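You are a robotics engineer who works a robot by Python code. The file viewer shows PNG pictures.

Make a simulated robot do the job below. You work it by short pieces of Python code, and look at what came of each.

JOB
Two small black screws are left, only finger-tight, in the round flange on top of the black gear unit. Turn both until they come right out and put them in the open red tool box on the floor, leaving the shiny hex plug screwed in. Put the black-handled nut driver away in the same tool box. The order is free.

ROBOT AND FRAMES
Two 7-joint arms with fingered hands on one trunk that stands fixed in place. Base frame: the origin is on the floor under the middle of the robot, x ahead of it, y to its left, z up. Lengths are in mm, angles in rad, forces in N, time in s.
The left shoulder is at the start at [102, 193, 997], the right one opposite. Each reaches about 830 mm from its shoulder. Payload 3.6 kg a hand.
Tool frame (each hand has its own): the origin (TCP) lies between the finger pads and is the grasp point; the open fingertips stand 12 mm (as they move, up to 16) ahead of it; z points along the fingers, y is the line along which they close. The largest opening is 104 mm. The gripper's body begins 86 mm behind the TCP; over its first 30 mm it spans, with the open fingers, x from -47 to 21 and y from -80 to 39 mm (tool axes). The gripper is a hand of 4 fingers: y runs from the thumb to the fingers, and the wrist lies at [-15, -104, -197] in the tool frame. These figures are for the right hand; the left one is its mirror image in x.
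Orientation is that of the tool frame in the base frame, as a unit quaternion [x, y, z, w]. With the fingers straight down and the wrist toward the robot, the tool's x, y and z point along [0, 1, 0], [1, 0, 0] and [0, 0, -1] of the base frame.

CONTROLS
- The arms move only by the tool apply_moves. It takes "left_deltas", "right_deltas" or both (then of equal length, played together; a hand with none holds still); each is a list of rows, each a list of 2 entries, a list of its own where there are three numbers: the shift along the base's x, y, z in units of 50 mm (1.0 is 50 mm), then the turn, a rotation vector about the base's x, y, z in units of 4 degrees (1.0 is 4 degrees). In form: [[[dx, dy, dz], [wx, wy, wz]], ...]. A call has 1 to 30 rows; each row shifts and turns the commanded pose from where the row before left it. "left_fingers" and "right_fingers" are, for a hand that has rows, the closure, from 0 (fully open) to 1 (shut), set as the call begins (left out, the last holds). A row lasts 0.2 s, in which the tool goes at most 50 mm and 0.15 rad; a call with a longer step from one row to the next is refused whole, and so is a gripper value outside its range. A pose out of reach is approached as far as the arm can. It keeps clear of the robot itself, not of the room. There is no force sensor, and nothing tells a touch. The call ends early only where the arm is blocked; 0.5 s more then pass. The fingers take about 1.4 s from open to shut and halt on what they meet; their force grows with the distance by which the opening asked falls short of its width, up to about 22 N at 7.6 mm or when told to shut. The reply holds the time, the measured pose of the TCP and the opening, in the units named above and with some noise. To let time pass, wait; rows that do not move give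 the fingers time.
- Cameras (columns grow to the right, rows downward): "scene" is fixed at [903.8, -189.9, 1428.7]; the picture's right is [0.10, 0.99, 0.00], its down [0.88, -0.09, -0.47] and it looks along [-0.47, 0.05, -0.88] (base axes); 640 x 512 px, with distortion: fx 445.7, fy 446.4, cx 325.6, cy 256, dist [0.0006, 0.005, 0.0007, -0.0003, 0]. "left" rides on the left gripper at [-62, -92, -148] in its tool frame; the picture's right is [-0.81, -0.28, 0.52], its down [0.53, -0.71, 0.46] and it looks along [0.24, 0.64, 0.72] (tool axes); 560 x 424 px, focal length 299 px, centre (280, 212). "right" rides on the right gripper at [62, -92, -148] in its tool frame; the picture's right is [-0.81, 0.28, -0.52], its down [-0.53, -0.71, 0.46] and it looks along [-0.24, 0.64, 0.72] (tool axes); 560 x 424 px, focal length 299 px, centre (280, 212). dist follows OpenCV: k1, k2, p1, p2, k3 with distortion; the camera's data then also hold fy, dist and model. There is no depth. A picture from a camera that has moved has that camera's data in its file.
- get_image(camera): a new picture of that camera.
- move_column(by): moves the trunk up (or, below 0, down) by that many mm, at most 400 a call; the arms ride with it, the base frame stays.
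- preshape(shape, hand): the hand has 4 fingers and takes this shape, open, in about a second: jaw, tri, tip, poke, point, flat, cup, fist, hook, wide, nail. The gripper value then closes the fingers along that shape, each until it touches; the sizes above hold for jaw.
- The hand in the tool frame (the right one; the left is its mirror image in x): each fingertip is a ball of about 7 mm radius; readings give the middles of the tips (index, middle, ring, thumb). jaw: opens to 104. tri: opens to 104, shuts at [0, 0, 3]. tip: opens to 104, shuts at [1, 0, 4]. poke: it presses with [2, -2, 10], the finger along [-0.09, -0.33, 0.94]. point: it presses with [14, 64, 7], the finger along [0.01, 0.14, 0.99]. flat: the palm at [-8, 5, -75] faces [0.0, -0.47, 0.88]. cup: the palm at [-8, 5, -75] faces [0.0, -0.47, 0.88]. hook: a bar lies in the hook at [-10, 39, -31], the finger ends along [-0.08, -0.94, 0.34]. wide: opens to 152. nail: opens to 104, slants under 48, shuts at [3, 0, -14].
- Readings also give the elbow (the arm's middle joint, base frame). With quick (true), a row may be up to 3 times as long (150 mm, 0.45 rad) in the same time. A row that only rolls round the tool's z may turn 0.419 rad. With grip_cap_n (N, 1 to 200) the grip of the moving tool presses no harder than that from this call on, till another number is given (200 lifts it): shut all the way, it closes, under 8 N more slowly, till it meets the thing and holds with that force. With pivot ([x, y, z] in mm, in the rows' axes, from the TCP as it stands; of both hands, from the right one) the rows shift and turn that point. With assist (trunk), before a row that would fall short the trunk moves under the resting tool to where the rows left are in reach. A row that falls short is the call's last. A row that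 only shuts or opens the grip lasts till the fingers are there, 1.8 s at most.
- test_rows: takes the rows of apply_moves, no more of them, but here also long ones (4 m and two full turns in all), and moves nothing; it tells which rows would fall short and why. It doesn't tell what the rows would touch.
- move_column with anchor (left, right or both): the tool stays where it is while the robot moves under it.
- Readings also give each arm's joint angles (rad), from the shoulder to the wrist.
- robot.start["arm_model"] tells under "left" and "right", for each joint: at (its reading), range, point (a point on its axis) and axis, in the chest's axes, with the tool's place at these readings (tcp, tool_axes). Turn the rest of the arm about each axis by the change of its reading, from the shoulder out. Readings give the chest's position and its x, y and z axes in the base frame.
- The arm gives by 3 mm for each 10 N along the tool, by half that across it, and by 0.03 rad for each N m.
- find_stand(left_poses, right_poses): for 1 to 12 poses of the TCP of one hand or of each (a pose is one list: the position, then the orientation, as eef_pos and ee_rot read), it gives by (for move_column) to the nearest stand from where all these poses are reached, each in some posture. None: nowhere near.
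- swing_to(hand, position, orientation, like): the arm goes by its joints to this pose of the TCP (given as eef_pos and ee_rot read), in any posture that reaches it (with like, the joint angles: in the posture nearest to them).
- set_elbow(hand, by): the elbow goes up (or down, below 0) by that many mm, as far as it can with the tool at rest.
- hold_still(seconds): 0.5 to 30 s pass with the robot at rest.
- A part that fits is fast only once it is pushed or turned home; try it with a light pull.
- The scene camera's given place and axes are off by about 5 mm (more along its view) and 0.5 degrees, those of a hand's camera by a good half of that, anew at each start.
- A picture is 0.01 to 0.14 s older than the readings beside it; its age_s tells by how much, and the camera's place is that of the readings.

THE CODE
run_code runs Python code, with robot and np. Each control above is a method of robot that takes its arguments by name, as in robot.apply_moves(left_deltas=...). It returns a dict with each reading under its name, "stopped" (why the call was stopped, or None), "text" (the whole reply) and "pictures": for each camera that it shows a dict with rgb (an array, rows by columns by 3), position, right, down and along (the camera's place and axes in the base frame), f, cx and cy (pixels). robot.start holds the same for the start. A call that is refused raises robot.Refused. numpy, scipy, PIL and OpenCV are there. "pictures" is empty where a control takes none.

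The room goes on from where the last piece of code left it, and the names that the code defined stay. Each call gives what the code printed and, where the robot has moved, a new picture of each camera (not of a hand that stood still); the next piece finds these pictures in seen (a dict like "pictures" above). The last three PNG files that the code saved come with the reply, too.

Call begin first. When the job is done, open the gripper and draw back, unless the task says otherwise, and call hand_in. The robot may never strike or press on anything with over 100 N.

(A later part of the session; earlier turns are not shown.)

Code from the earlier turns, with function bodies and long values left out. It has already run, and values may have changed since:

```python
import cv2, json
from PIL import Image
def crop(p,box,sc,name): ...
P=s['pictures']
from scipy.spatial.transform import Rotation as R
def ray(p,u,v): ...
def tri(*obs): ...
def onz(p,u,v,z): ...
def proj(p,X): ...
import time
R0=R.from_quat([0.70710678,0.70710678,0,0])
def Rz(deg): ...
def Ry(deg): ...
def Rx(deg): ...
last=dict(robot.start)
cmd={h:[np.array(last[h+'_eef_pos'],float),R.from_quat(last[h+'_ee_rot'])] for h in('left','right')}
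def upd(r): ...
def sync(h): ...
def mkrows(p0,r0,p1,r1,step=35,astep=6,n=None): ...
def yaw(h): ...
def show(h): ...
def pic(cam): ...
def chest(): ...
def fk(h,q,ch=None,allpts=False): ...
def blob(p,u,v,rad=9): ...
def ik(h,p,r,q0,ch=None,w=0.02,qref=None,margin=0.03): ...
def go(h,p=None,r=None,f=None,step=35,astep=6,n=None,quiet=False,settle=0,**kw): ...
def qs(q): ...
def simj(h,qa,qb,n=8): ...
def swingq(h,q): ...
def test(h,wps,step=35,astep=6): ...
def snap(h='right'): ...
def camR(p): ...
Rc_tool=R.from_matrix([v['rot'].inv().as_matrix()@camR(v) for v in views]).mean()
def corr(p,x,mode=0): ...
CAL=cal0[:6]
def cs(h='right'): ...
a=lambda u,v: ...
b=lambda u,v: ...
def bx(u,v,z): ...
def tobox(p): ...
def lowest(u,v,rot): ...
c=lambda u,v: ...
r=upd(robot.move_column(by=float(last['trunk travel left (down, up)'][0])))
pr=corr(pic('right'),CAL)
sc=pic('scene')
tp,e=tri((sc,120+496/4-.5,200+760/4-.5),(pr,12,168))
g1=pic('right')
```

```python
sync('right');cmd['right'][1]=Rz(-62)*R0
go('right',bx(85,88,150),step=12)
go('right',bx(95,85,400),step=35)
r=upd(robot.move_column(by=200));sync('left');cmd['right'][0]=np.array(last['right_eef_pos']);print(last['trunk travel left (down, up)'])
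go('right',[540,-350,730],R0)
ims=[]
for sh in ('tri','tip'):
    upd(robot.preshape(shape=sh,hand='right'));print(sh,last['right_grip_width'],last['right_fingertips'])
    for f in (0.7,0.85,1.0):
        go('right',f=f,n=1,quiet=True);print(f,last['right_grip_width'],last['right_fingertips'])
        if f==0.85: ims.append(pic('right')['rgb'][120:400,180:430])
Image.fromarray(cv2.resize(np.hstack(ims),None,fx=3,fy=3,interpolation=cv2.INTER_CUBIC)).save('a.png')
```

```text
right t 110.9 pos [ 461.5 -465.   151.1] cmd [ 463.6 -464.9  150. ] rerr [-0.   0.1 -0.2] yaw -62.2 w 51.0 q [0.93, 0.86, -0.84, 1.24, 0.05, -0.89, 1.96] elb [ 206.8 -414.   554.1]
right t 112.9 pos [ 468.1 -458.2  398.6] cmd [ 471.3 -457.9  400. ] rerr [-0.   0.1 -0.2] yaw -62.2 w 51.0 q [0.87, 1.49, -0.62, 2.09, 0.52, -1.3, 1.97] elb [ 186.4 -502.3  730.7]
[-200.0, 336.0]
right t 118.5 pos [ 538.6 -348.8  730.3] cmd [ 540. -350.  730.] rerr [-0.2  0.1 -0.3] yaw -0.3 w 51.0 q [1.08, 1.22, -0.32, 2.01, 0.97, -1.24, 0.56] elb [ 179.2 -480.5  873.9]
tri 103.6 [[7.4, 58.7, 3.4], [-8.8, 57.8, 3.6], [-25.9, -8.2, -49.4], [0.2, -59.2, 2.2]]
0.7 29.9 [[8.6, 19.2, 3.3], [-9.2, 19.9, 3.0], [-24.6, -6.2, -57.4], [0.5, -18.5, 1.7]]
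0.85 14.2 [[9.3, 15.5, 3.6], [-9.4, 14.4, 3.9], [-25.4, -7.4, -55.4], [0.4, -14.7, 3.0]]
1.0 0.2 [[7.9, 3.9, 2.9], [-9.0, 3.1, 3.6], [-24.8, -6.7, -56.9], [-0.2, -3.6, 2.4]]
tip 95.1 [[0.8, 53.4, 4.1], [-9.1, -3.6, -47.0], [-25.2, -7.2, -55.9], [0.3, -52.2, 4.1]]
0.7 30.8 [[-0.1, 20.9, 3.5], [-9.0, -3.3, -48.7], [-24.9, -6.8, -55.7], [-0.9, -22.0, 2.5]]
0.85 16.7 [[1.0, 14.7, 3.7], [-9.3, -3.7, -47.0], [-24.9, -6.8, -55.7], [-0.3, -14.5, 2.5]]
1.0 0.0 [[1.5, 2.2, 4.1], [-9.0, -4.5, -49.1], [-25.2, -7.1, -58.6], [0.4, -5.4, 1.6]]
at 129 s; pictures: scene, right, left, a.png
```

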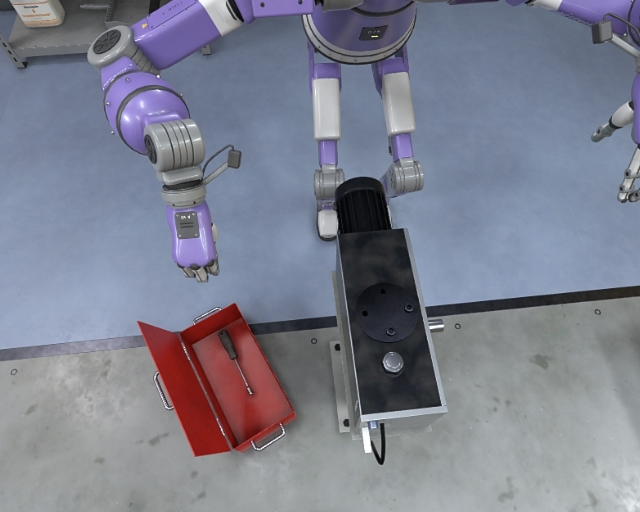

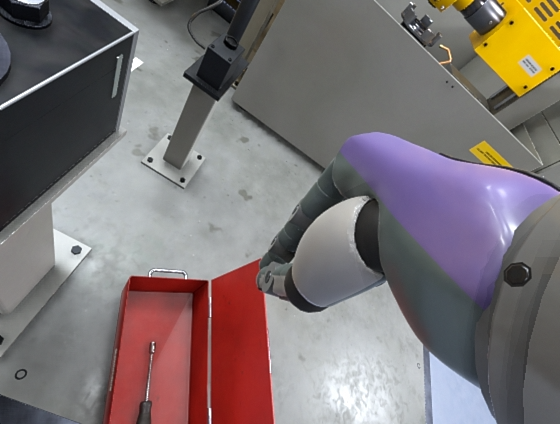

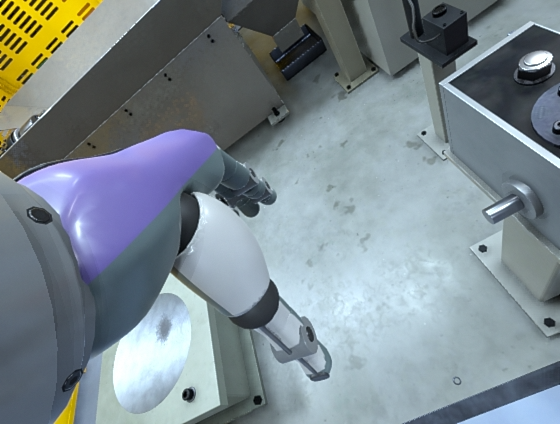

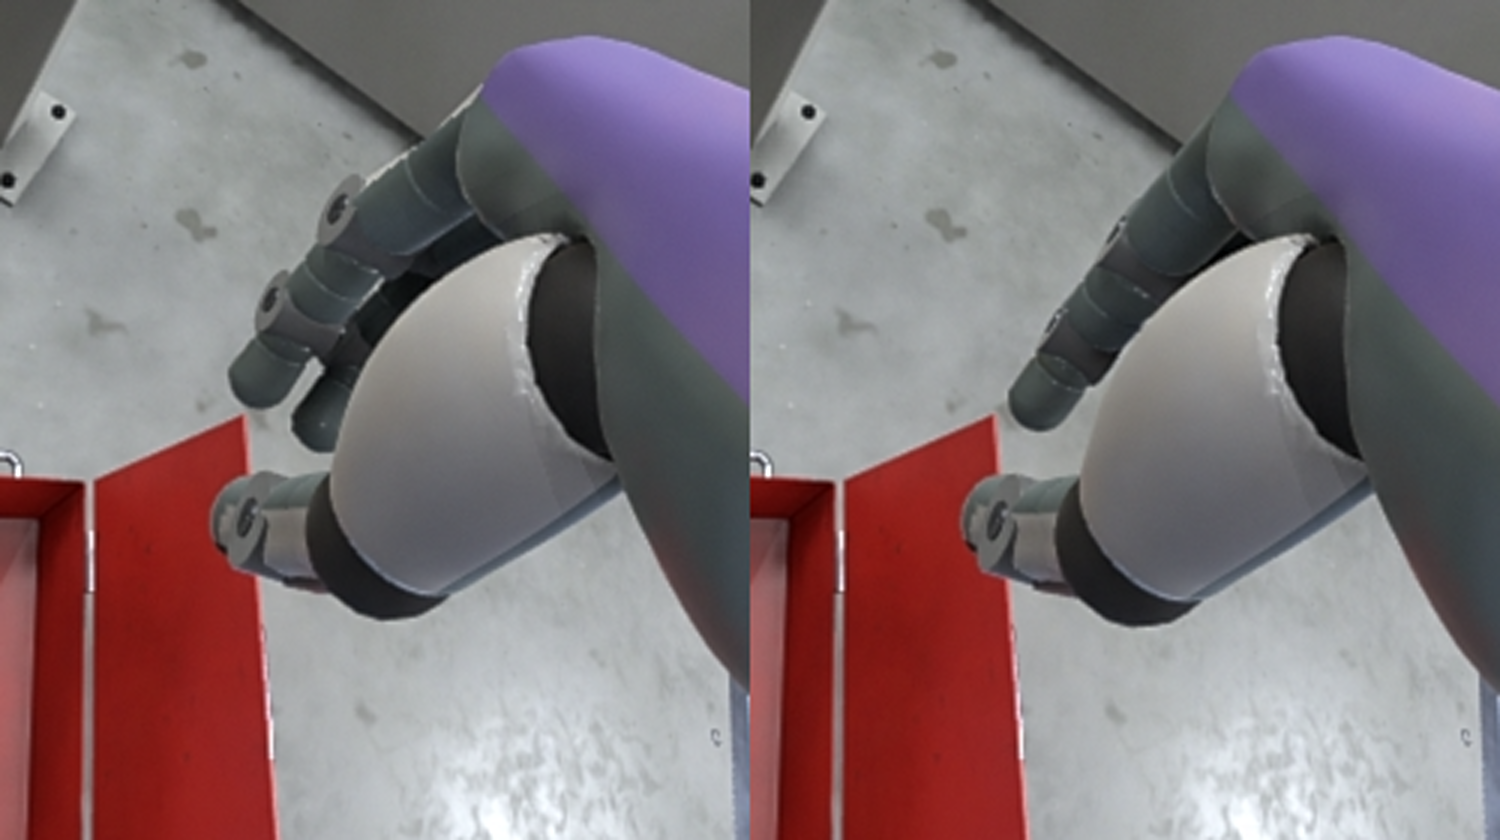

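```python
upd(robot.preshape(shape='tri',hand='right'))
SA=np.array([653.0,-45.2,626.8]);SB=np.array([611.4,-3.7,626.8])
Lp=P['left'];rl=R.from_quat(robot.start['left_ee_rot'])
CL=rl.inv().as_matrix()@camR(Lp);cl=np.array([-62,-92,-148.])
T=np.array([630,-22,640.])
handpts=np.array([[x,y,z] for x in(-28,47) for y in(-52,41) for z in(-12,-129)]+[[15,-104,-197],[-62,-92,-148]],float)
cands=[]
ql=np.array(last['left_joint angles'])
for az in (60,75,90):
  for el in (14,):
    C=T+260*np.array([np.cos(np.radians(el))*np.cos(np.radians(az)),np.cos(np.radians(el))*np.sin(np.radians(az)),np.sin(np.radians(el))])
    dw=(T-C)/260
    for uv in [(400,70),(450,130),(330,60)]:
        dt=CL@np.array([(uv[0]-280)/298.8,(uv[1]-212)/298.8,1]);dt/=np.linalg.norm(dt)
        r0=R.align_vectors([dw],[dt])[0]
        for roll in range(0,360,20):
            r_=R.from_rotvec(dw*np.radians(roll))*r0
            tcp=C-r_.apply(cl);hp=tcp+r_.apply(handpts)
            dg=np.linalg.norm(np.maximum(0,np.maximum(np.array([430,-120,0])-hp,hp-[795,30,622])),axis=1).min()
            ds=np.linalg.norm(np.maximum(0,np.maximum(np.array([560,0,480])-hp,hp-[660,100,570])),axis=1).min()
            dr=np.linalg.norm(hp[:,:2]-SB[:2],axis=1).min()
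            if min(dg,ds)>45 and dr>120 and r_.apply([0,0,1])[2]<-0.3:
                q,e=ik('left',tcp,r_,ql,w=1.0,margin=0.15)
                if e<1: cands.append((az,uv,tcp,r_,q));print(len(cands)-1,az,uv,tcp,np.round(r_.apply([0,0,1]),2).tolist(),round(dg),round(ds),round(dr),qs(q))
```

```text
at 130 s; pictures: scene, right
```

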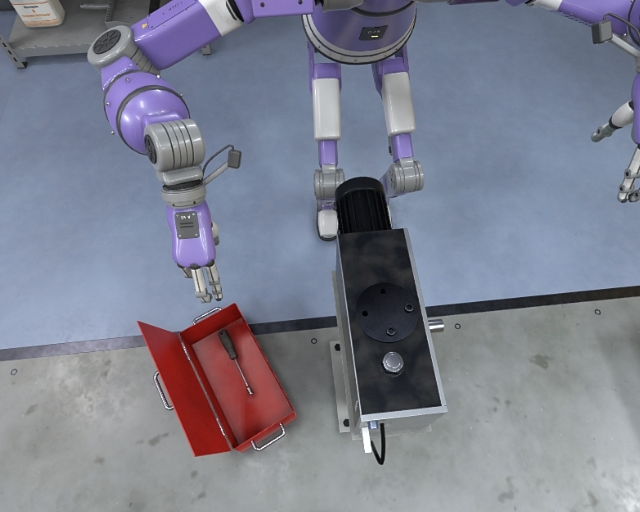

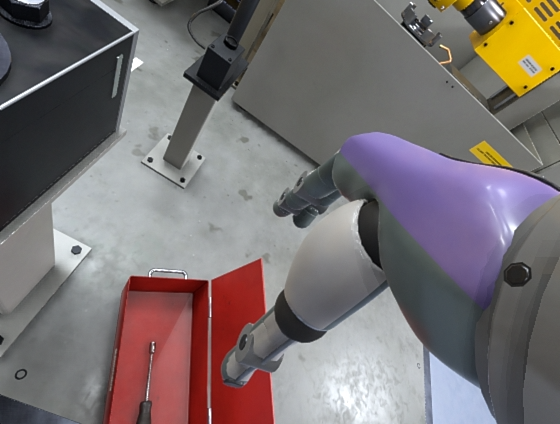

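```python
cands=[];t0=time.time()
for az in (75,90,110):
  for el,D in ((18,280),):
    C=T+D*np.array([np.cos(np.radians(el))*np.cos(np.radians(az)),np.cos(np.radians(el))*np.sin(np.radians(az)),np.sin(np.radians(el))])
    dw=(T-C)/D
    for uv in [(400,60),(480,110),(280,45),(180,45)]:
        dt=CL@np.array([(uv[0]-280)/298.8,(uv[1]-212)/298.8,1]);dt/=np.linalg.norm(dt)
        r0=R.align_vectors([dw],[dt])[0]
        for roll in range(0,360,15):
            r_=R.from_rotvec(dw*np.radians(roll))*r0
            tcp=C-r_.apply(cl);hp=tcp+r_.apply(handpts)
            dg=np.linalg.norm(np.maximum(0,np.maximum(np.array([430,-120,0])-hp,hp-[795,30,622])),axis=1).min()
            ds=np.linalg.norm(np.maximum(0,np.maximum(np.array([580,0,480])-hp,hp-[640,95,560])),axis=1).min()
            dr=np.linalg.norm(hp[:,:2]-SB[:2],axis=1).min()
            if min(dg,ds)>40 and dr>115 and r_.apply([0,0,1])[2]<-0.3:
                q,e=ik('left',tcp,r_,ql,w=1.0,margin=0.1)
                if e<2:
                    cands.append((az,uv,tcp,r_,q));print(len(cands)-1,az,uv,tcp,np.round(r_.apply([0,0,1]),2).tolist(),round(dg),round(ds),round(dr),qs(q),round(e,1))
print(time.time()-t0)
```

```text
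0 90 (400, 60) [752.4 118.3 668.7] [0.46, -0.35, -0.81] 79 138 137 [1.8, 0.19, -0.19, 0.32, 1.42, -1.25, -2.07] 0.2
1 90 (400, 60) [752.4 108.3 699.4] [0.62, -0.4, -0.68] 93 157 127 [1.64, 0.23, -0.2, 0.69, 1.5, -1.24, -2.13] 0.1
2 90 (400, 60) [744.   98.7 729. ] [0.73, -0.45, -0.51] 109 176 117 [1.57, 0.34, -0.4, 0.89, 1.79, -1.14, -2.31] 0.1
3 90 (480, 110) [752.1 106.2 711. ] [0.5, -0.55, -0.66] 118 152 132 [1.83, 0.19, -0.07, 0.22, 1.6, -1.34, -2.19] 1.2
4 90 (280, 45) [740.5 123.5 640.4] [0.51, -0.16, -0.85] 61 101 115 [1.72, 0.24, -0.44, 0.6, 1.33, -1.23, -2.04] 0.1
5 110 (400, 60) [673.3 160.1 619.2] [0.22, -0.25, -0.94] 88 92 133 [1.36, 0.56, -0.55, 1.22, 1.46, -0.9, -0.92] 0.1
6 110 (400, 60) [689.6 156.5 646.8] [0.42, -0.2, -0.89] 91 114 133 [1.33, 0.55, -0.49, 1.31, 1.41, -0.85, -1.11] 0.0
7 110 (400, 60) [698.7 149.4 676.8] [0.6, -0.17, -0.78] 99 130 126 [1.28, 0.53, -0.42, 1.4, 1.38, -0.81, -1.31] 0.0
8 110 (400, 60) [700.  139.3 707.4] [0.75, -0.16, -0.64] 109 148 118 [1.28, 0.6, -0.5, 1.5, 1.47, -0.67, -1.52] 0.1
9 110 (400, 60) [623.9 156.1 578.9] [-0.16, -0.41, -0.9] 87 52 125 [1.3, 0.46, -0.39, 1.1, 1.37, -1.16, -0.58] 0.0
10 110 (400, 60) [650.9 160.  596.1] [0.02, -0.32, -0.95] 88 70 130 [1.35, 0.54, -0.54, 1.15, 1.46, -1.0, -0.75] 0.1
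11 110 (480, 110) [701.2 141.3 708.3] [0.65, -0.35, -0.68] 128 137 125 [1.84, 0.87, -1.53, 1.38, 0.21, 0.33, 0.63] 0.0
12 110 (480, 110) [593.8 150.8 567.7] [-0.26, -0.67, -0.69] 100 46 135 [1.15, 0.49, -0.33, 1.22, 1.36, -1.11, -0.0] 0.0
13 110 (480, 110) [624.  158.3 577.9] [-0.14, -0.59, -0.79] 102 62 143 [1.19, 0.48, -0.32, 1.19, 1.36, -1.03, -0.24] 0.0
14 110 (480, 110) [651.4 162.3 595.3] [0.01, -0.52, -0.86] 101 85 149 [1.22, 0.47, -0.31, 1.19, 1.37, -0.97, -0.48] 0.0
15 110 (480, 110) [674.1 162.4 618.8] [0.18, -0.45, -0.87] 102 95 150 [1.25, 0.49, -0.36, 1.21, 1.46, -0.87, -0.72] 0.0
16 110 (480, 110) [690.7 158.8 646.8] [0.35, -0.4, -0.85] 107 106 147 [1.31, 0.59, -0.53, 1.25, 1.67, -0.7, -0.97] 0.0
17 110 (480, 110) [699.9 151.6 677.3] [0.51, -0.36, -0.78] 116 120 139 [1.28, 0.56, -0.45, 1.31, 1.69, -0.7, -1.23] 0.0
18 110 (280, 45) [657.4 155.2 604.7] [0.22, -0.04, -0.97] 78 57 116 [1.41, 0.5, -0.57, 1.22, 1.28, -1.13, -1.13] 0.0
9.487169027328491
at 130 s; pictures: none, as the robot has not moved
```

```python
upd(robot.preshape(shape='fist',hand='left'));sync('left')
_,_,LP,LR,_=cands[6]
print(test('left',[(LP+[0,120,80],LR),(LP,LR)]))
go('left',LP+[0,120,80],LR)
go('left',LP,LR,step=20)
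l0=snap('left')
u,v=proj(l0,T);print(u,v)
crop(l0,(int(u)-90,0,int(u)+90,130),6,'a.png')
```

```text
16 rows
every row is in reach
left fingertips at the last pose, as now bent (base frame): [[659.0, 170.0, 694.0], [673.0, 180.0, 693.0], [681.0, 191.0, 702.0], [674.0, 134.0, 665.0]]
left t 135.1 pos [691.7 277.4 727.1] cmd [689.6 276.5 726.8] rerr [-0.4 -0.1 -0.1] yaw -62.8 w 96.3 q [1.44, 0.73, -0.35, 1.21, 1.62, -1.09, -1.24] elb [288.4 388.4 816.2]
left t 137.0 pos [689.7 156.  644.8] cmd [689.6 156.5 646.8] rerr [-0.2 -0.1  0.2] yaw -62.6 w 96.3 q [1.32, 0.54, -0.47, 1.3, 1.41, -0.86, -1.12] elb [293.7 340.3 762.6]
400.6046916039381 58.32317362670338
at 138 s; pictures: scene, right, left, a.png
```

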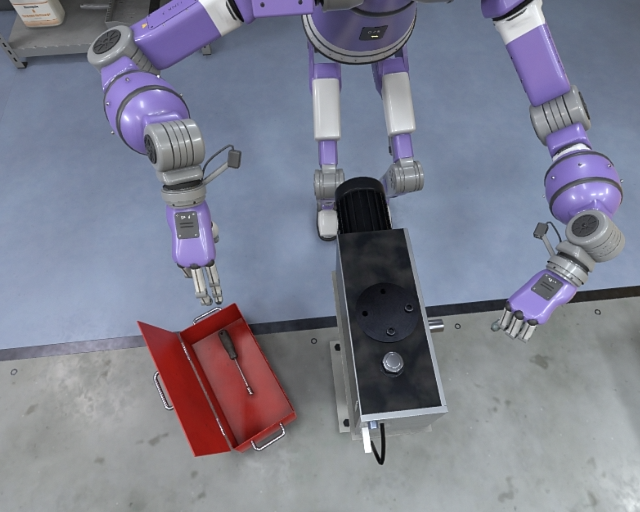

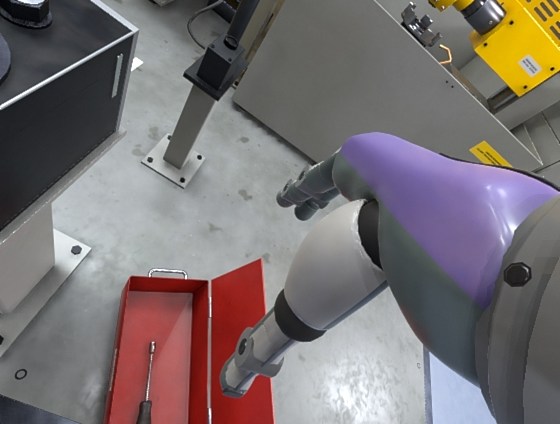

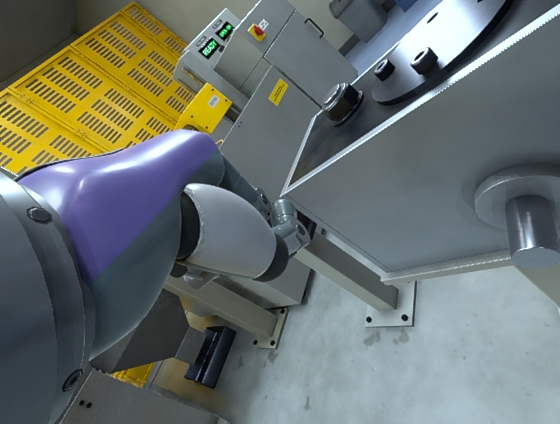

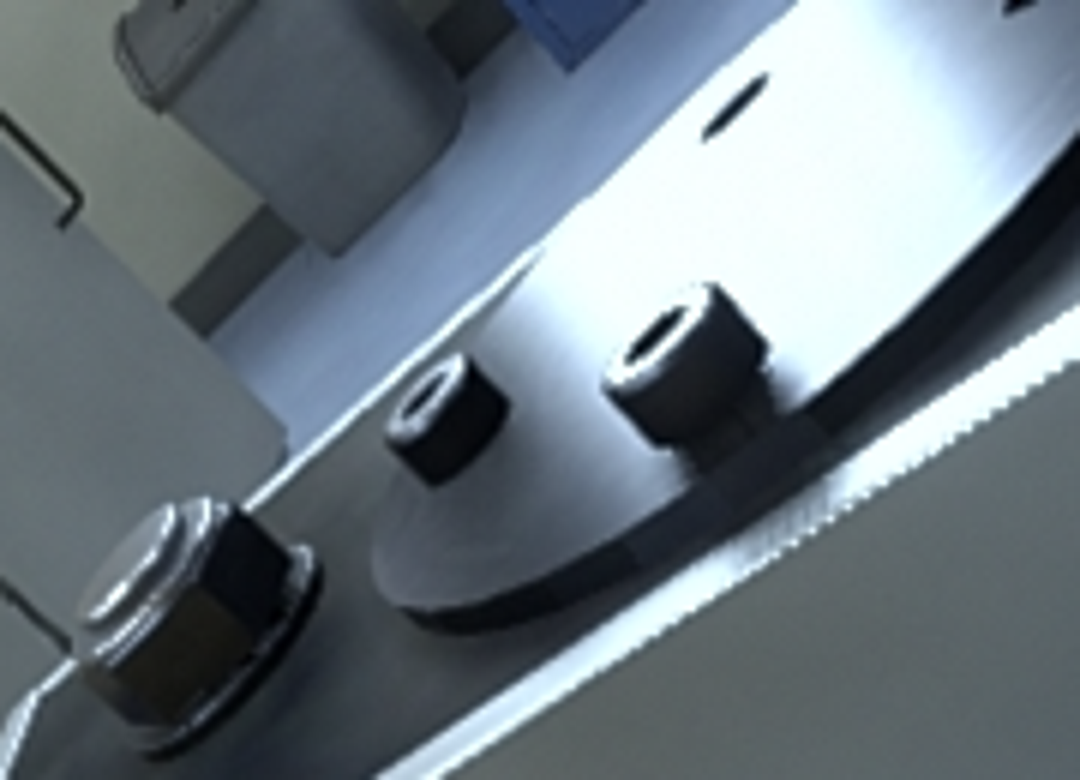

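```python
def rect(p,X,sc=8,w=70,h=56,dz=8,gam=0.7,ticks=True,off=(0,0)):
    X=np.array(X,float);o=p['position'];d=X+[0,0,dz]-o;d/=np.linalg.norm(d)
    rt=np.cross(d,[0,0,1]);rt/=np.linalg.norm(rt)
    xs=(np.arange(w*sc)-w*sc/2)/sc;zs=(h*sc/2-np.arange(h*sc))/sc+dz
    G=X+xs[None,:,None]*rt+zs[:,None,None]*np.array([0,0,1.])-o
    z=G@p['along'];mu=p['cx']+p['f']*(G@p['right'])/z+off[0];mv=p['cy']+p['f']*(G@p['down'])/z+off[1]
    im=cv2.remap(p['rgb'],mu.astype(np.float32),mv.astype(np.float32),cv2.INTER_CUBIC)
    im=(255*(im/255.)**gam).astype(np.uint8)
    if ticks:
        for k in range(0,36,5):
            y=int(h*sc/2-(k-dz)*sc)
            cv2.line(im,(w*sc//2-3,y),(w*sc//2+3,y),(255,0,0),1);cv2.line(im,(0,y),(10,y),(255,0,0),1);cv2.putText(im,str(k),(12,y+4),0,0.4,(255,0,0),1)
    return im
def sv(ims,name='a.png',cols=3):
    ims=list(ims)
    cols=min(cols,len(ims))
    while len(ims)%cols: ims.append(np.zeros_like(ims[0]))
    Image.fromarray(np.vstack([np.hstack(ims[i:i+cols]) for i in range(0,len(ims),cols)])).save(name)
def tcp_for(S,ps,z,off=(0,1.2)):
    r_=Rz(ps)*R0;p=np.array([S[0],S[1],z])-r_.apply([off[0],off[1],0]);return p,r_
go('right',[600,-120,720],R0,f=0.68)
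go('right',*tcp_for(SB,-30,680))
print(test('right',[tcp_for(SB,-30,637),tcp_for(SB,50,637),tcp_for(SB,130,637)],astep=8))
go('right',*tcp_for(SB,-30,652),step=10,settle=1)
l1=pic('left');r1=corr(pic('right'),CAL)
sv([rect(l0,SB),rect(l0,SA),rect(l1,SB)])
def tcp_cam(p):
    rot=R.from_matrix(camR(p))*Rc_tool.inv(); return p['position']-rot.apply([62.6,-92.3,-148.3])
print(tcp_cam(pic('right')))
def mark(p,pts,box=(200,200,360,360),sc=6):
    im=cv2.resize(p['rgb'][box[1]:box[3],box[0]:box[2]],None,fx=sc,fy=sc,interpolation=cv2.INTER_CUBIC)
    im=(255*(im/255.)**0.7).astype(np.uint8)
    for X in pts:
        u,v=proj(p,X);cv2.drawMarker(im,(int((u-box[0]+.5)*sc),int((v-box[1]+.5)*sc)),(255,0,0),cv2.MARKER_CROSS,10,1)
    return im
def tipsw(h='right'): return np.array(last[h+'_eef_pos'])+R.from_quat(last[h+'_ee_rot']).apply(last[h+'_fingertips'])
sv([mark(r1,[SB+[0,0,10.3]]+list(tipsw()[[0,1,3]]))],'b.png')
```

```text
right t 139.5 pos [ 600.  -120.2  720.6] cmd [ 600. -120.  720.] rerr [-0.4  0.2 -0.4] yaw -0.4 w 32.1 q [1.51, 0.53, -0.76, 1.9, 0.5, -1.66, 0.81] elb [ 326.4 -330.8  796.9]
right t 141.0 pos [609.3  -2.9 680.8] cmd [610.4  -3.1 680. ] rerr [ 0.1  0.3 -0.5] yaw -30.5 w 31.1 q [1.57, 0.06, -0.93, 1.52, 0.09, -1.9, 1.33] elb [ 362.3 -189.5  786.7]
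24 rows
every row is in reach
right fingertips at the last pose, as now bent (base frame): [[589.0, 8.0, 632.0], [603.0, 20.0, 633.0], [635.0, 6.0, 692.0], [627.0, -23.0, 634.0]]
right t 142.0 pos [609.8  -4.5 653.3] cmd [610.4  -3.1 652. ] rerr [ 0.   0.4 -0.3] yaw -30.3 w 31.1 q [1.52, 0.07, -0.95, 1.49, 0.07, -1.83, 1.34] elb [ 353.5 -191.5  775. ]
[610.3  -3.  651.4]
at 142 s; pictures: scene, right, a.png, b.png
```

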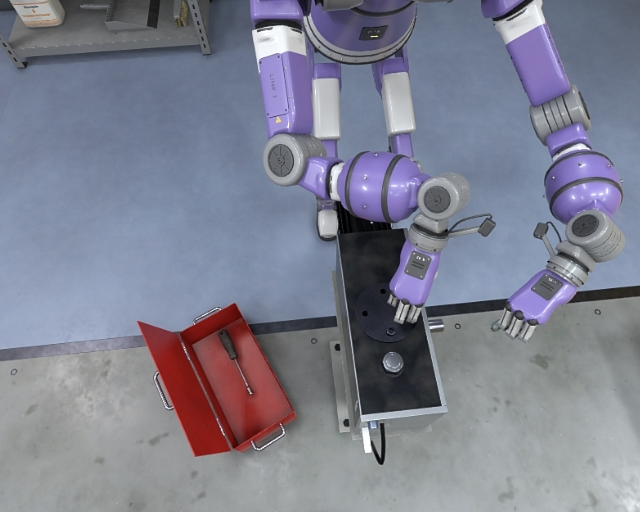

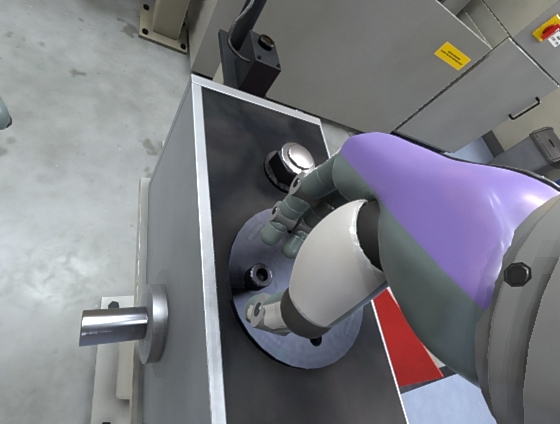

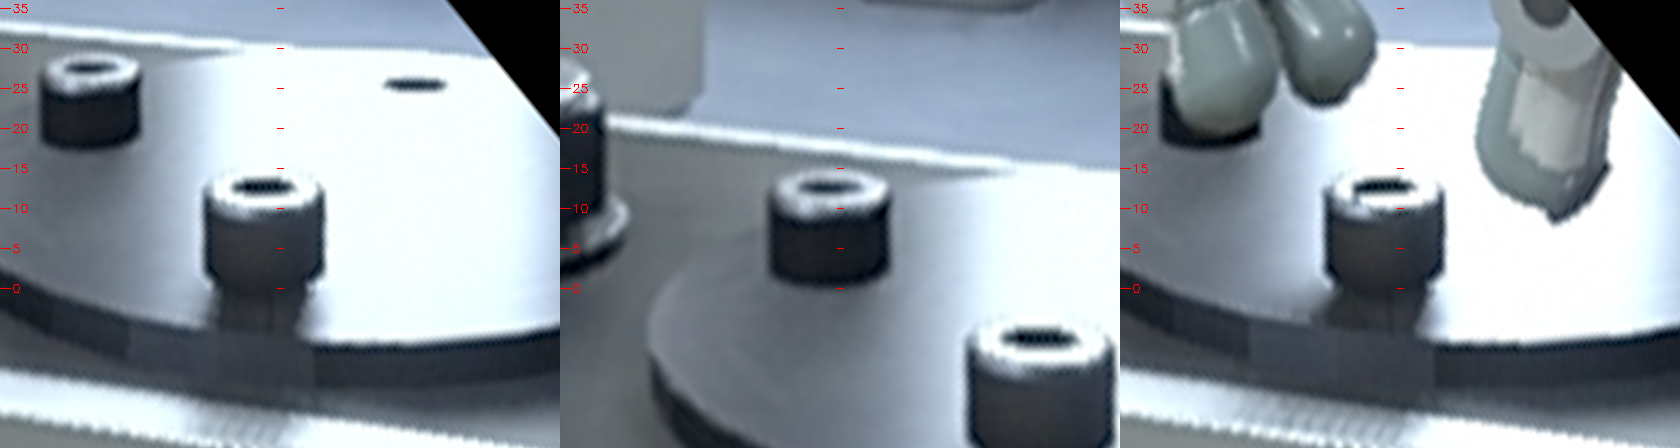

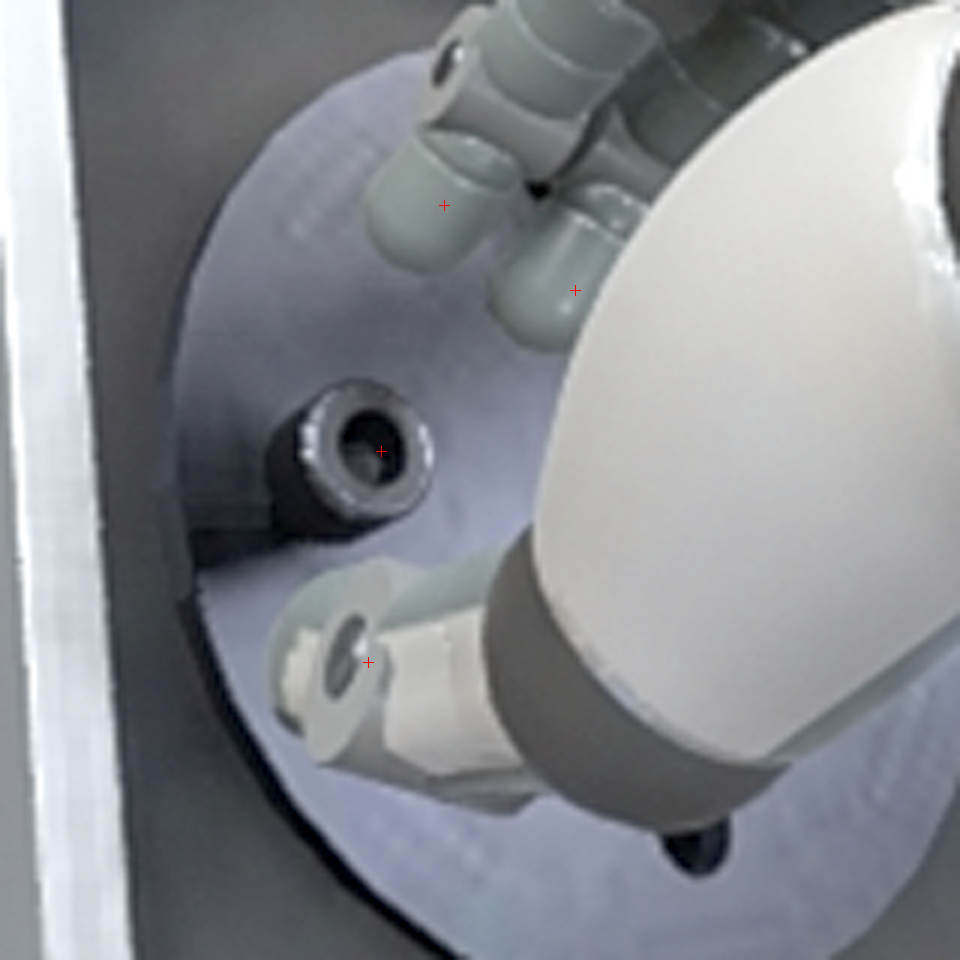

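```python
LOFF=proj(l0,SB+[0,0,12.6]+2.0*np.array([0.95,0.31,0]))-proj(l0,SB+[0,0,10.3]);print(LOFF)
go('right',*tcp_for(SB,-30,638.5),step=5,settle=1)
l1=pic('left');r1=corr(pic('right'),CAL);print(tcp_cam(pic('right')))
go('right',f=1.0,n=1,grip_cap_n=15);print(last['right_fingertips'])
l2=pic('left');r2=corr(pic('right'),CAL);print(tcp_cam(pic('right')))
sv([rect(l,SB,off=LOFF) for l in (l0,l1,l2)])
sv([mark(r_,[SB+[0,0,10.3]],box=(220,220,340,340)) for r_ in(r1,r2)],'b.png')
```

```text
[-4.5  0.1]
right t 143.0 pos [610.8  -3.8 638.4] cmd [610.4  -3.1 638.5] rerr [ 0.1  0.3 -0.4] yaw -30.4 w 31.1 q [1.5, 0.07, -0.96, 1.47, 0.05, -1.8, 1.35] elb [ 349.3 -187.5  768.3]
[609.2  -4.  638.6]
right t 144.3 pos [611.   -2.9 639. ] cmd [610.4  -3.1 638.5] rerr [ 0.2  0.4 -0.3] yaw -30.3 w 5.8 q [1.5, 0.07, -0.95, 1.47, 0.05, -1.8, 1.35] elb [ 349.3 -187.5  768.3]
[[9.2, 10.9, 3.8], [-8.9, 12.9, 3.8], [-24.7, -6.5, -56.6], [0.0, -10.7, 3.0]]
[608.9  -3.1 638.7]
at 144 s; pictures: scene, right, a.png, b.png
```

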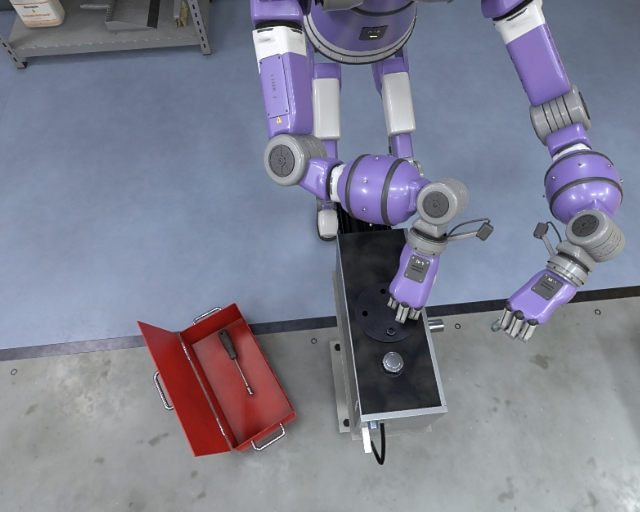

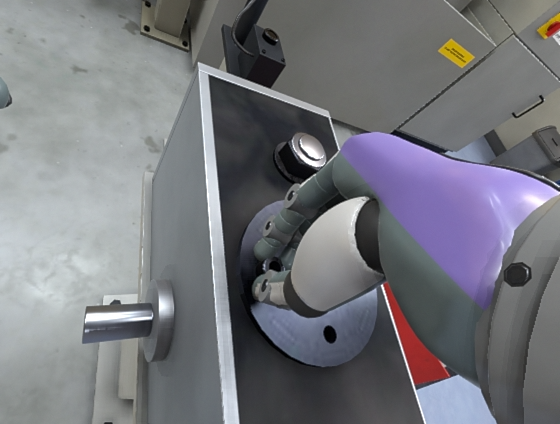

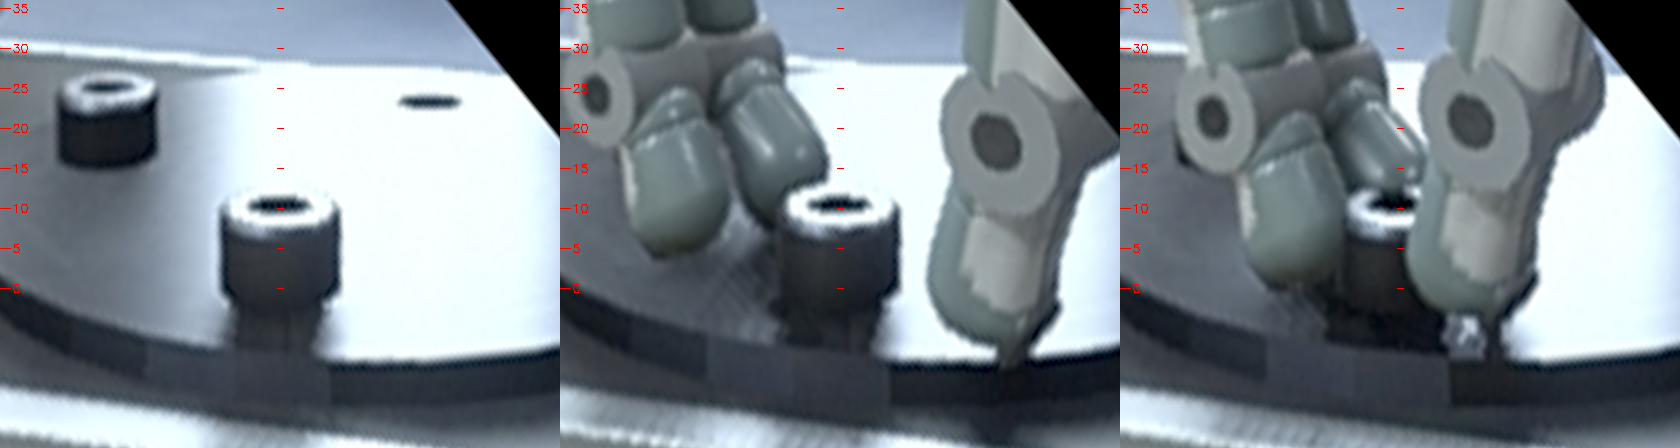

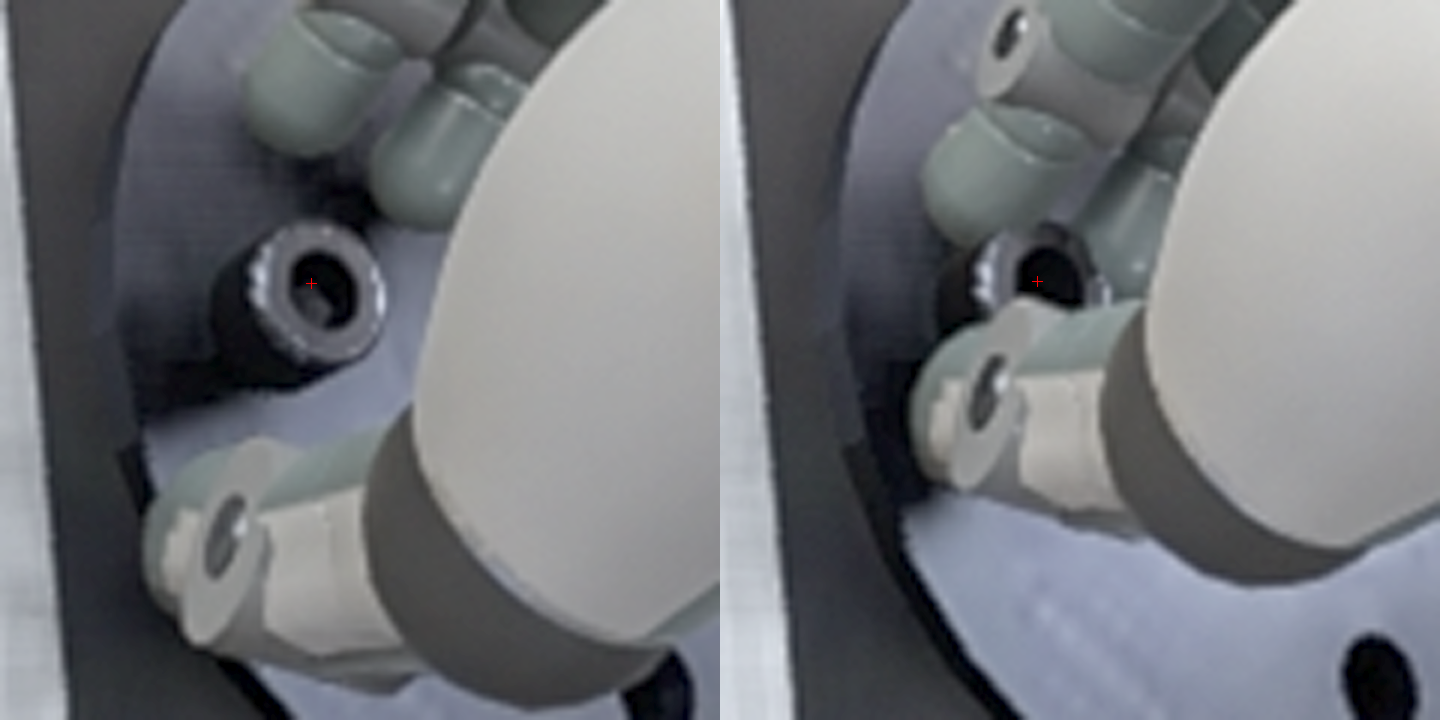

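```python
def path(h,wps,f=None,**kw):
    p0,r0=cmd[h];rows=[]
    for p,r in wps:
        rows+=mkrows(p0,r0,p,r,n=1);p0,r0=np.array(p,float),r
    for i in range(0,len(rows),30):
        a={h+'_deltas':rows[i:i+30]};a.update(kw)
        if f is not None:a[h+'_fingers']=f
        res=upd(robot.apply_moves(**a))
        extra=[l for l in res['text'].split('\n') if not any(l.startswith(k) for k in('time','left_','right_','trunk tr','chest','left joints','right joints'))]
        if extra or res.get('stopped'):
            print('EXTRA',extra);sync(h);show(h);raise RuntimeError('short')
    cmd[h]=[p0,r0];return res
def arc(S,a0,a1,z0,z1,da=6,**kw):
    n=int(np.ceil(abs(a1-a0)/da))
    return path('right',[tcp_for(S,a0+(a1-a0)*k/n,z0+(z1-z0)*k/n) for k in range(1,n+1)],**kw)
ims=[];ims2=[]
for a0,a1 in((-30,20),(20,70),(70,120)):
    arc(SB,a0,a1,638.5+(a0+30)/240,638.5+(a1+30)/240,da=5);show('right');print(last['right_fingertips'])
    ims.append(rect(pic('left'),SB,off=LOFF));ims2.append(mark(corr(pic('right'),CAL),[SB+[0,0,10.3]],box=(220,220,340,340),sc=4))
sv(ims);sv(ims2,'b.png')
```

```text
right t 146.8 pos [609.8  -4.5 639.4] cmd [610.3  -4.1 638.7] rerr [-0.1  0.2 -0.5] yaw 19.5 w 6.9 q [1.52, 0.35, -0.99, 1.64, 0.5, -1.31, 0.65] elb [ 343.5 -276.5  782.3]
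[[9.2, 10.9, 3.8], [-10.7, 10.0, 3.5], [-24.9, -3.5, -65.5], [4.4, -10.1, 3.7]]
right t 149.2 pos [611.2  -6.  638.8] cmd [611.   -4.8 638.9] rerr [-0.1 -0.3 -0.5] yaw 69.5 w 7.0 q [1.65, 0.39, -0.99, 1.35, 1.24, -1.13, -0.51] elb [ 361.5 -286.9  811.4]
[[9.1, 10.3, 4.1], [-10.7, 10.0, 3.5], [-24.9, -3.5, -65.5], [1.9, -10.6, 2.8]]
right t 151.6 pos [612.8  -5.9 638. ] cmd [612.   -4.7 639.1] rerr [ 0.5 -0.5 -0.7] yaw 119.3 w 7.0 q [1.87, 0.06, -1.0, 0.59, 1.56, -1.58, -1.67] elb [ 405.9 -187.7  867.1]
[[9.1, 10.3, 4.1], [-9.8, 10.7, 3.0], [-24.9, -3.5, -65.5], [1.1, -9.3, 2.8]]
at 152 s; pictures: scene, right, a.png, b.png
```

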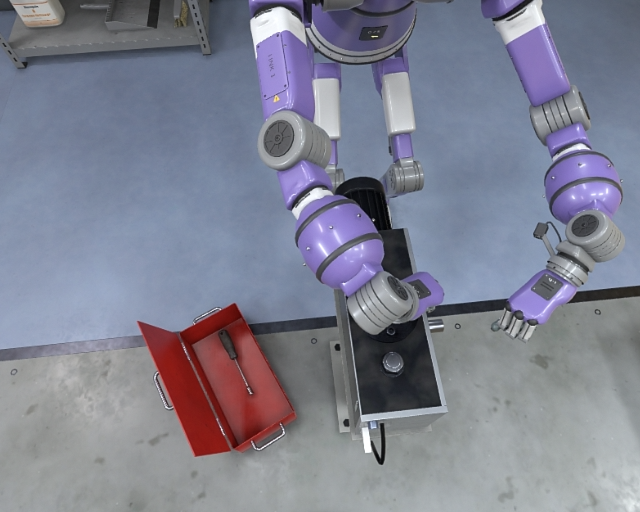

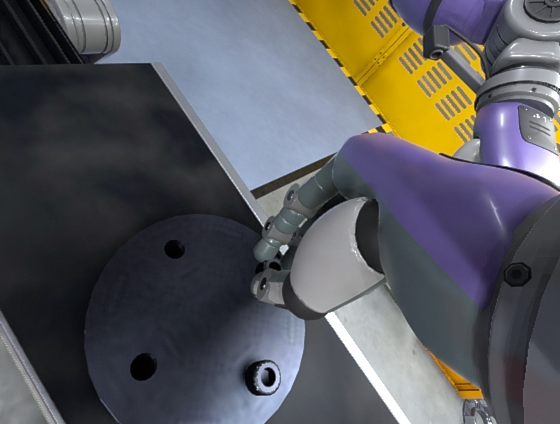

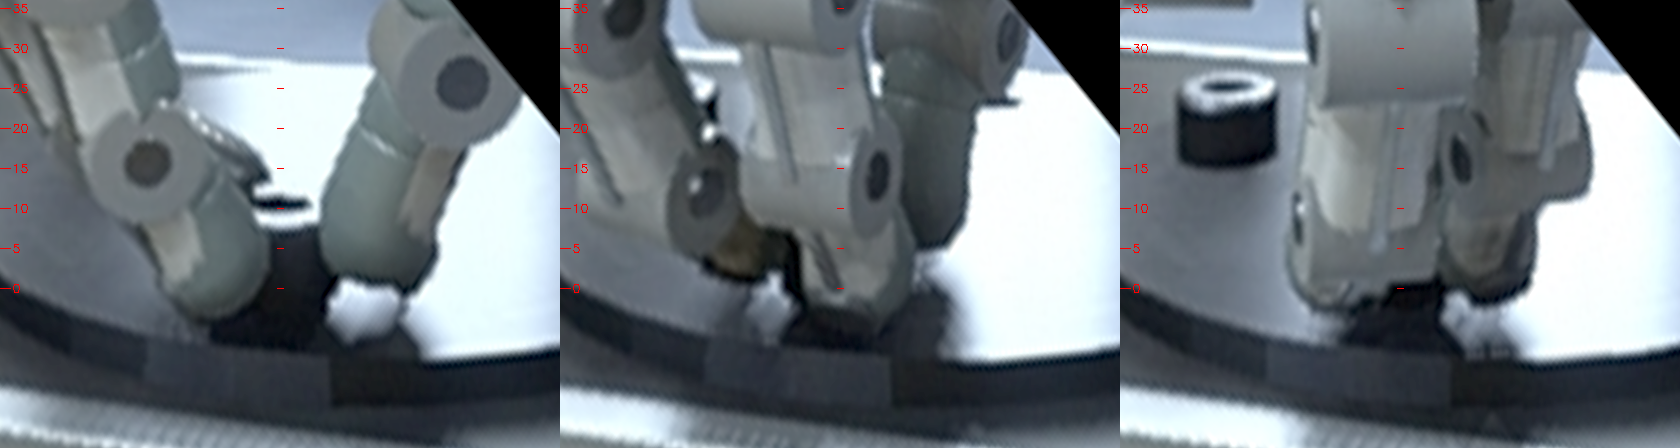

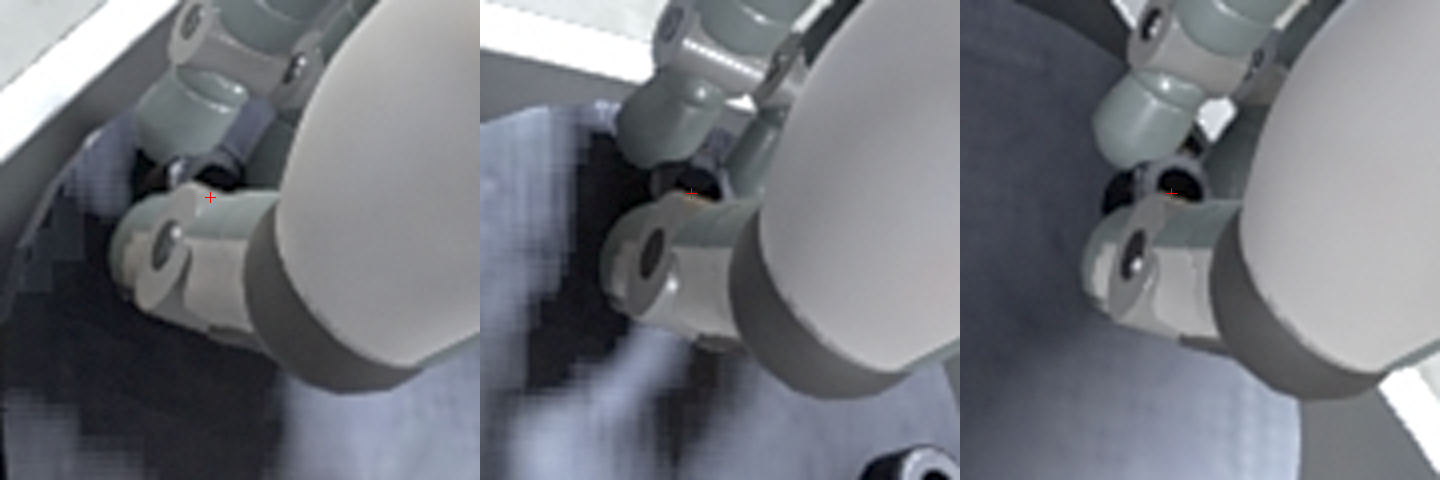

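```python
def height(l,S,ref=None):
    ref=ref or l0
    q=dict(ref);q['rgb']=l['rgb']   # same nominal pose, then align on the plug
    def mt(X,box,marg):
        A=cv2.cvtColor(rect(ref,X,off=LOFF,ticks=False,h=90,dz=25),cv2.COLOR_RGB2GRAY);B=cv2.cvtColor(rect(q,X,off=LOFF,ticks=False,h=90,dz=25),cv2.COLOR_RGB2GRAY)
        cx,cy=280,360+25*8
        x0,x1,y0,y1=cx+box[0]*8,cx+box[1]*8,cy-box[3]*8,cy-box[2]*8
        t=A[y0:y1,x0:x1];s_=B[y0-marg[2]*8:y1+marg[1]*8,x0-marg[0]*8:x1+marg[0]*8]
        m=cv2.matchTemplate(s_,t,cv2.TM_CCOEFF_NORMED);_,mx,_,loc=cv2.minMaxLoc(m)
        return (loc[0]-marg[0]*8)/8,-(loc[1]-marg[2]*8)/8,mx
    a_=mt(S,(-6,6,4,12),(5,4,25));b_=mt(np.array([710,-52,622.]),(-10,15,-5,15),(4,4,4))
    return np.round([a_[0],a_[1],a_[2],b_[0],b_[1],b_[2]],2).tolist()
go('right',f=0.7,n=1,quiet=True)
arc(SB,120,15,639.5,639.5,da=8)
l3=pic('left');print(height(l1,SB),height(l3,SB))
sv([rect(l,SB,off=LOFF) for l in (l0,l3)])
```

```text
[0.0, -0.12, 0.99, 0.12, 0.0, 0.96] [0.25, 0.5, 0.99, 0.0, 0.0, 0.98]
at 156 s; pictures: scene, right, a.png
```

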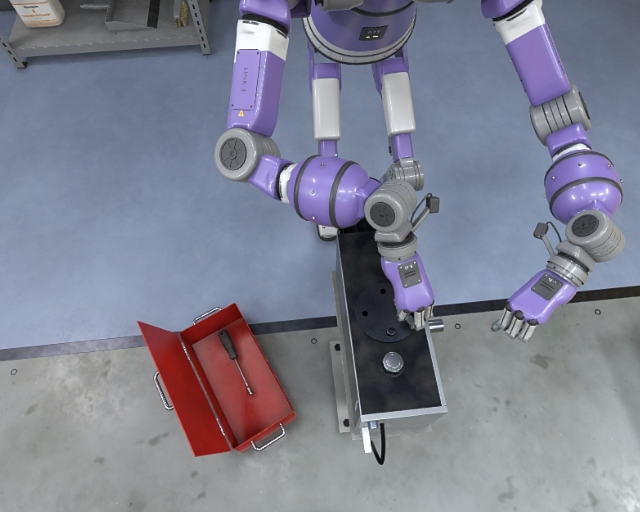

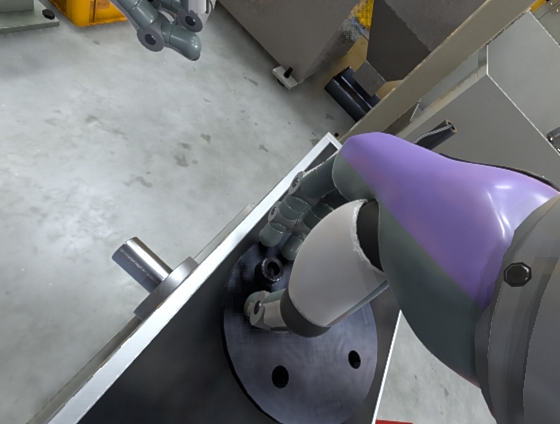

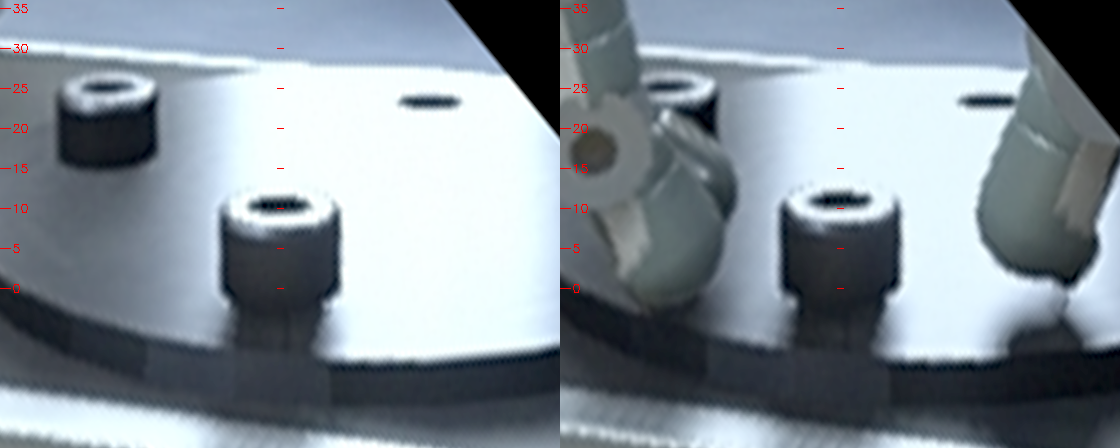

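```python
def fingrise(la,lb,S,hz):
    q=dict(la);q['rgb']=lb['rgb']
    A=cv2.cvtColor(rect(la,S,off=LOFF,ticks=False,h=90,dz=25),cv2.COLOR_RGB2GRAY);B=cv2.cvtColor(rect(q,S,off=LOFF,ticks=False,h=90,dz=25),cv2.COLOR_RGB2GRAY)
    cx,cy=280,360+25*8;k=int(hz*8)
    x0,x1,y0,y1=cx-12*8,cx+12*8,cy-16*8-k,cy-2*8-k
    m=cv2.matchTemplate(B[y0-64:y1+24,x0-24:x1+24],A[y0:y1,x0:x1],cv2.TM_CCOEFF_NORMED);_,mx,_,loc=cv2.minMaxLoc(m)
    return -(loc[1]-64)/8,round(mx,2)
A0,A1=-30,120
def stroke(S,h,cur,a0=None,a1=None):
    a0=A0 if a0 is None else a0;a1=A1 if a1 is None else a1
    z=638.5+h-min(h,2.0)     # grip lower on the head once there is room
    arc(S,cur,a0,cmd['right'][0][2],z,da=8)
    go('right',f=1.0,n=1,grip_cap_n=15,quiet=True);t0_=last['right_fingertips']
    dz=(a1-a0)/360*1.5
    arc(S,a0,a1,z,z+dz,da=6);t1_=last['right_fingertips'];w=last['right_grip_width']
    la=pic('left');ra=pic('right')
    go('right',*tcp_for(S,a1,z+dz+4),n=2,settle=1,quiet=True)
    lb=pic('left');rb=pic('right')
    fr=fingrise(la,lb,S,z-638.5)
    print('tips',t0_[0],t0_[3],'->',t1_[0],t1_[3],'w',w,last['right_grip_width'],'finger rise',fr,'cam dz %.1f'%(rb['position'][2]-ra['position'][2]))
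    return dict(la=la,lb=lb,ra=ra,rb=rb,z=z+dz,fr=fr)
def release(S,st,a1=None,look=15):
    a1=A1 if a1 is None else a1
    go('right',*tcp_for(S,a1,st['z']),n=2,quiet=True)
    go('right',f=0.7,n=1,quiet=True)
    arc(S,a1,look,st['z'],st['z'],da=8)
    l=pic('left');hh=height(l,S);print('height',hh);return l,hh
st=stroke(SB,0.6,15)
sv([rect(st[k],SB,off=LOFF) for k in('la','lb')])
sv([mark(st[k],[],box=(200,200,340,340),sc=4) for k in('ra','rb')],'b.png')
```

```text
tips [8.5, 12.3, 4.8] [0.4, -10.2, 2.8] -> [8.8, 9.3, 2.4] [-8.4, 3.9, -1.8] w 4.1 2.3 finger rise (1.75, 0.97) cam dz 1.2
at 167 s; pictures: scene, right, a.png, b.png
```

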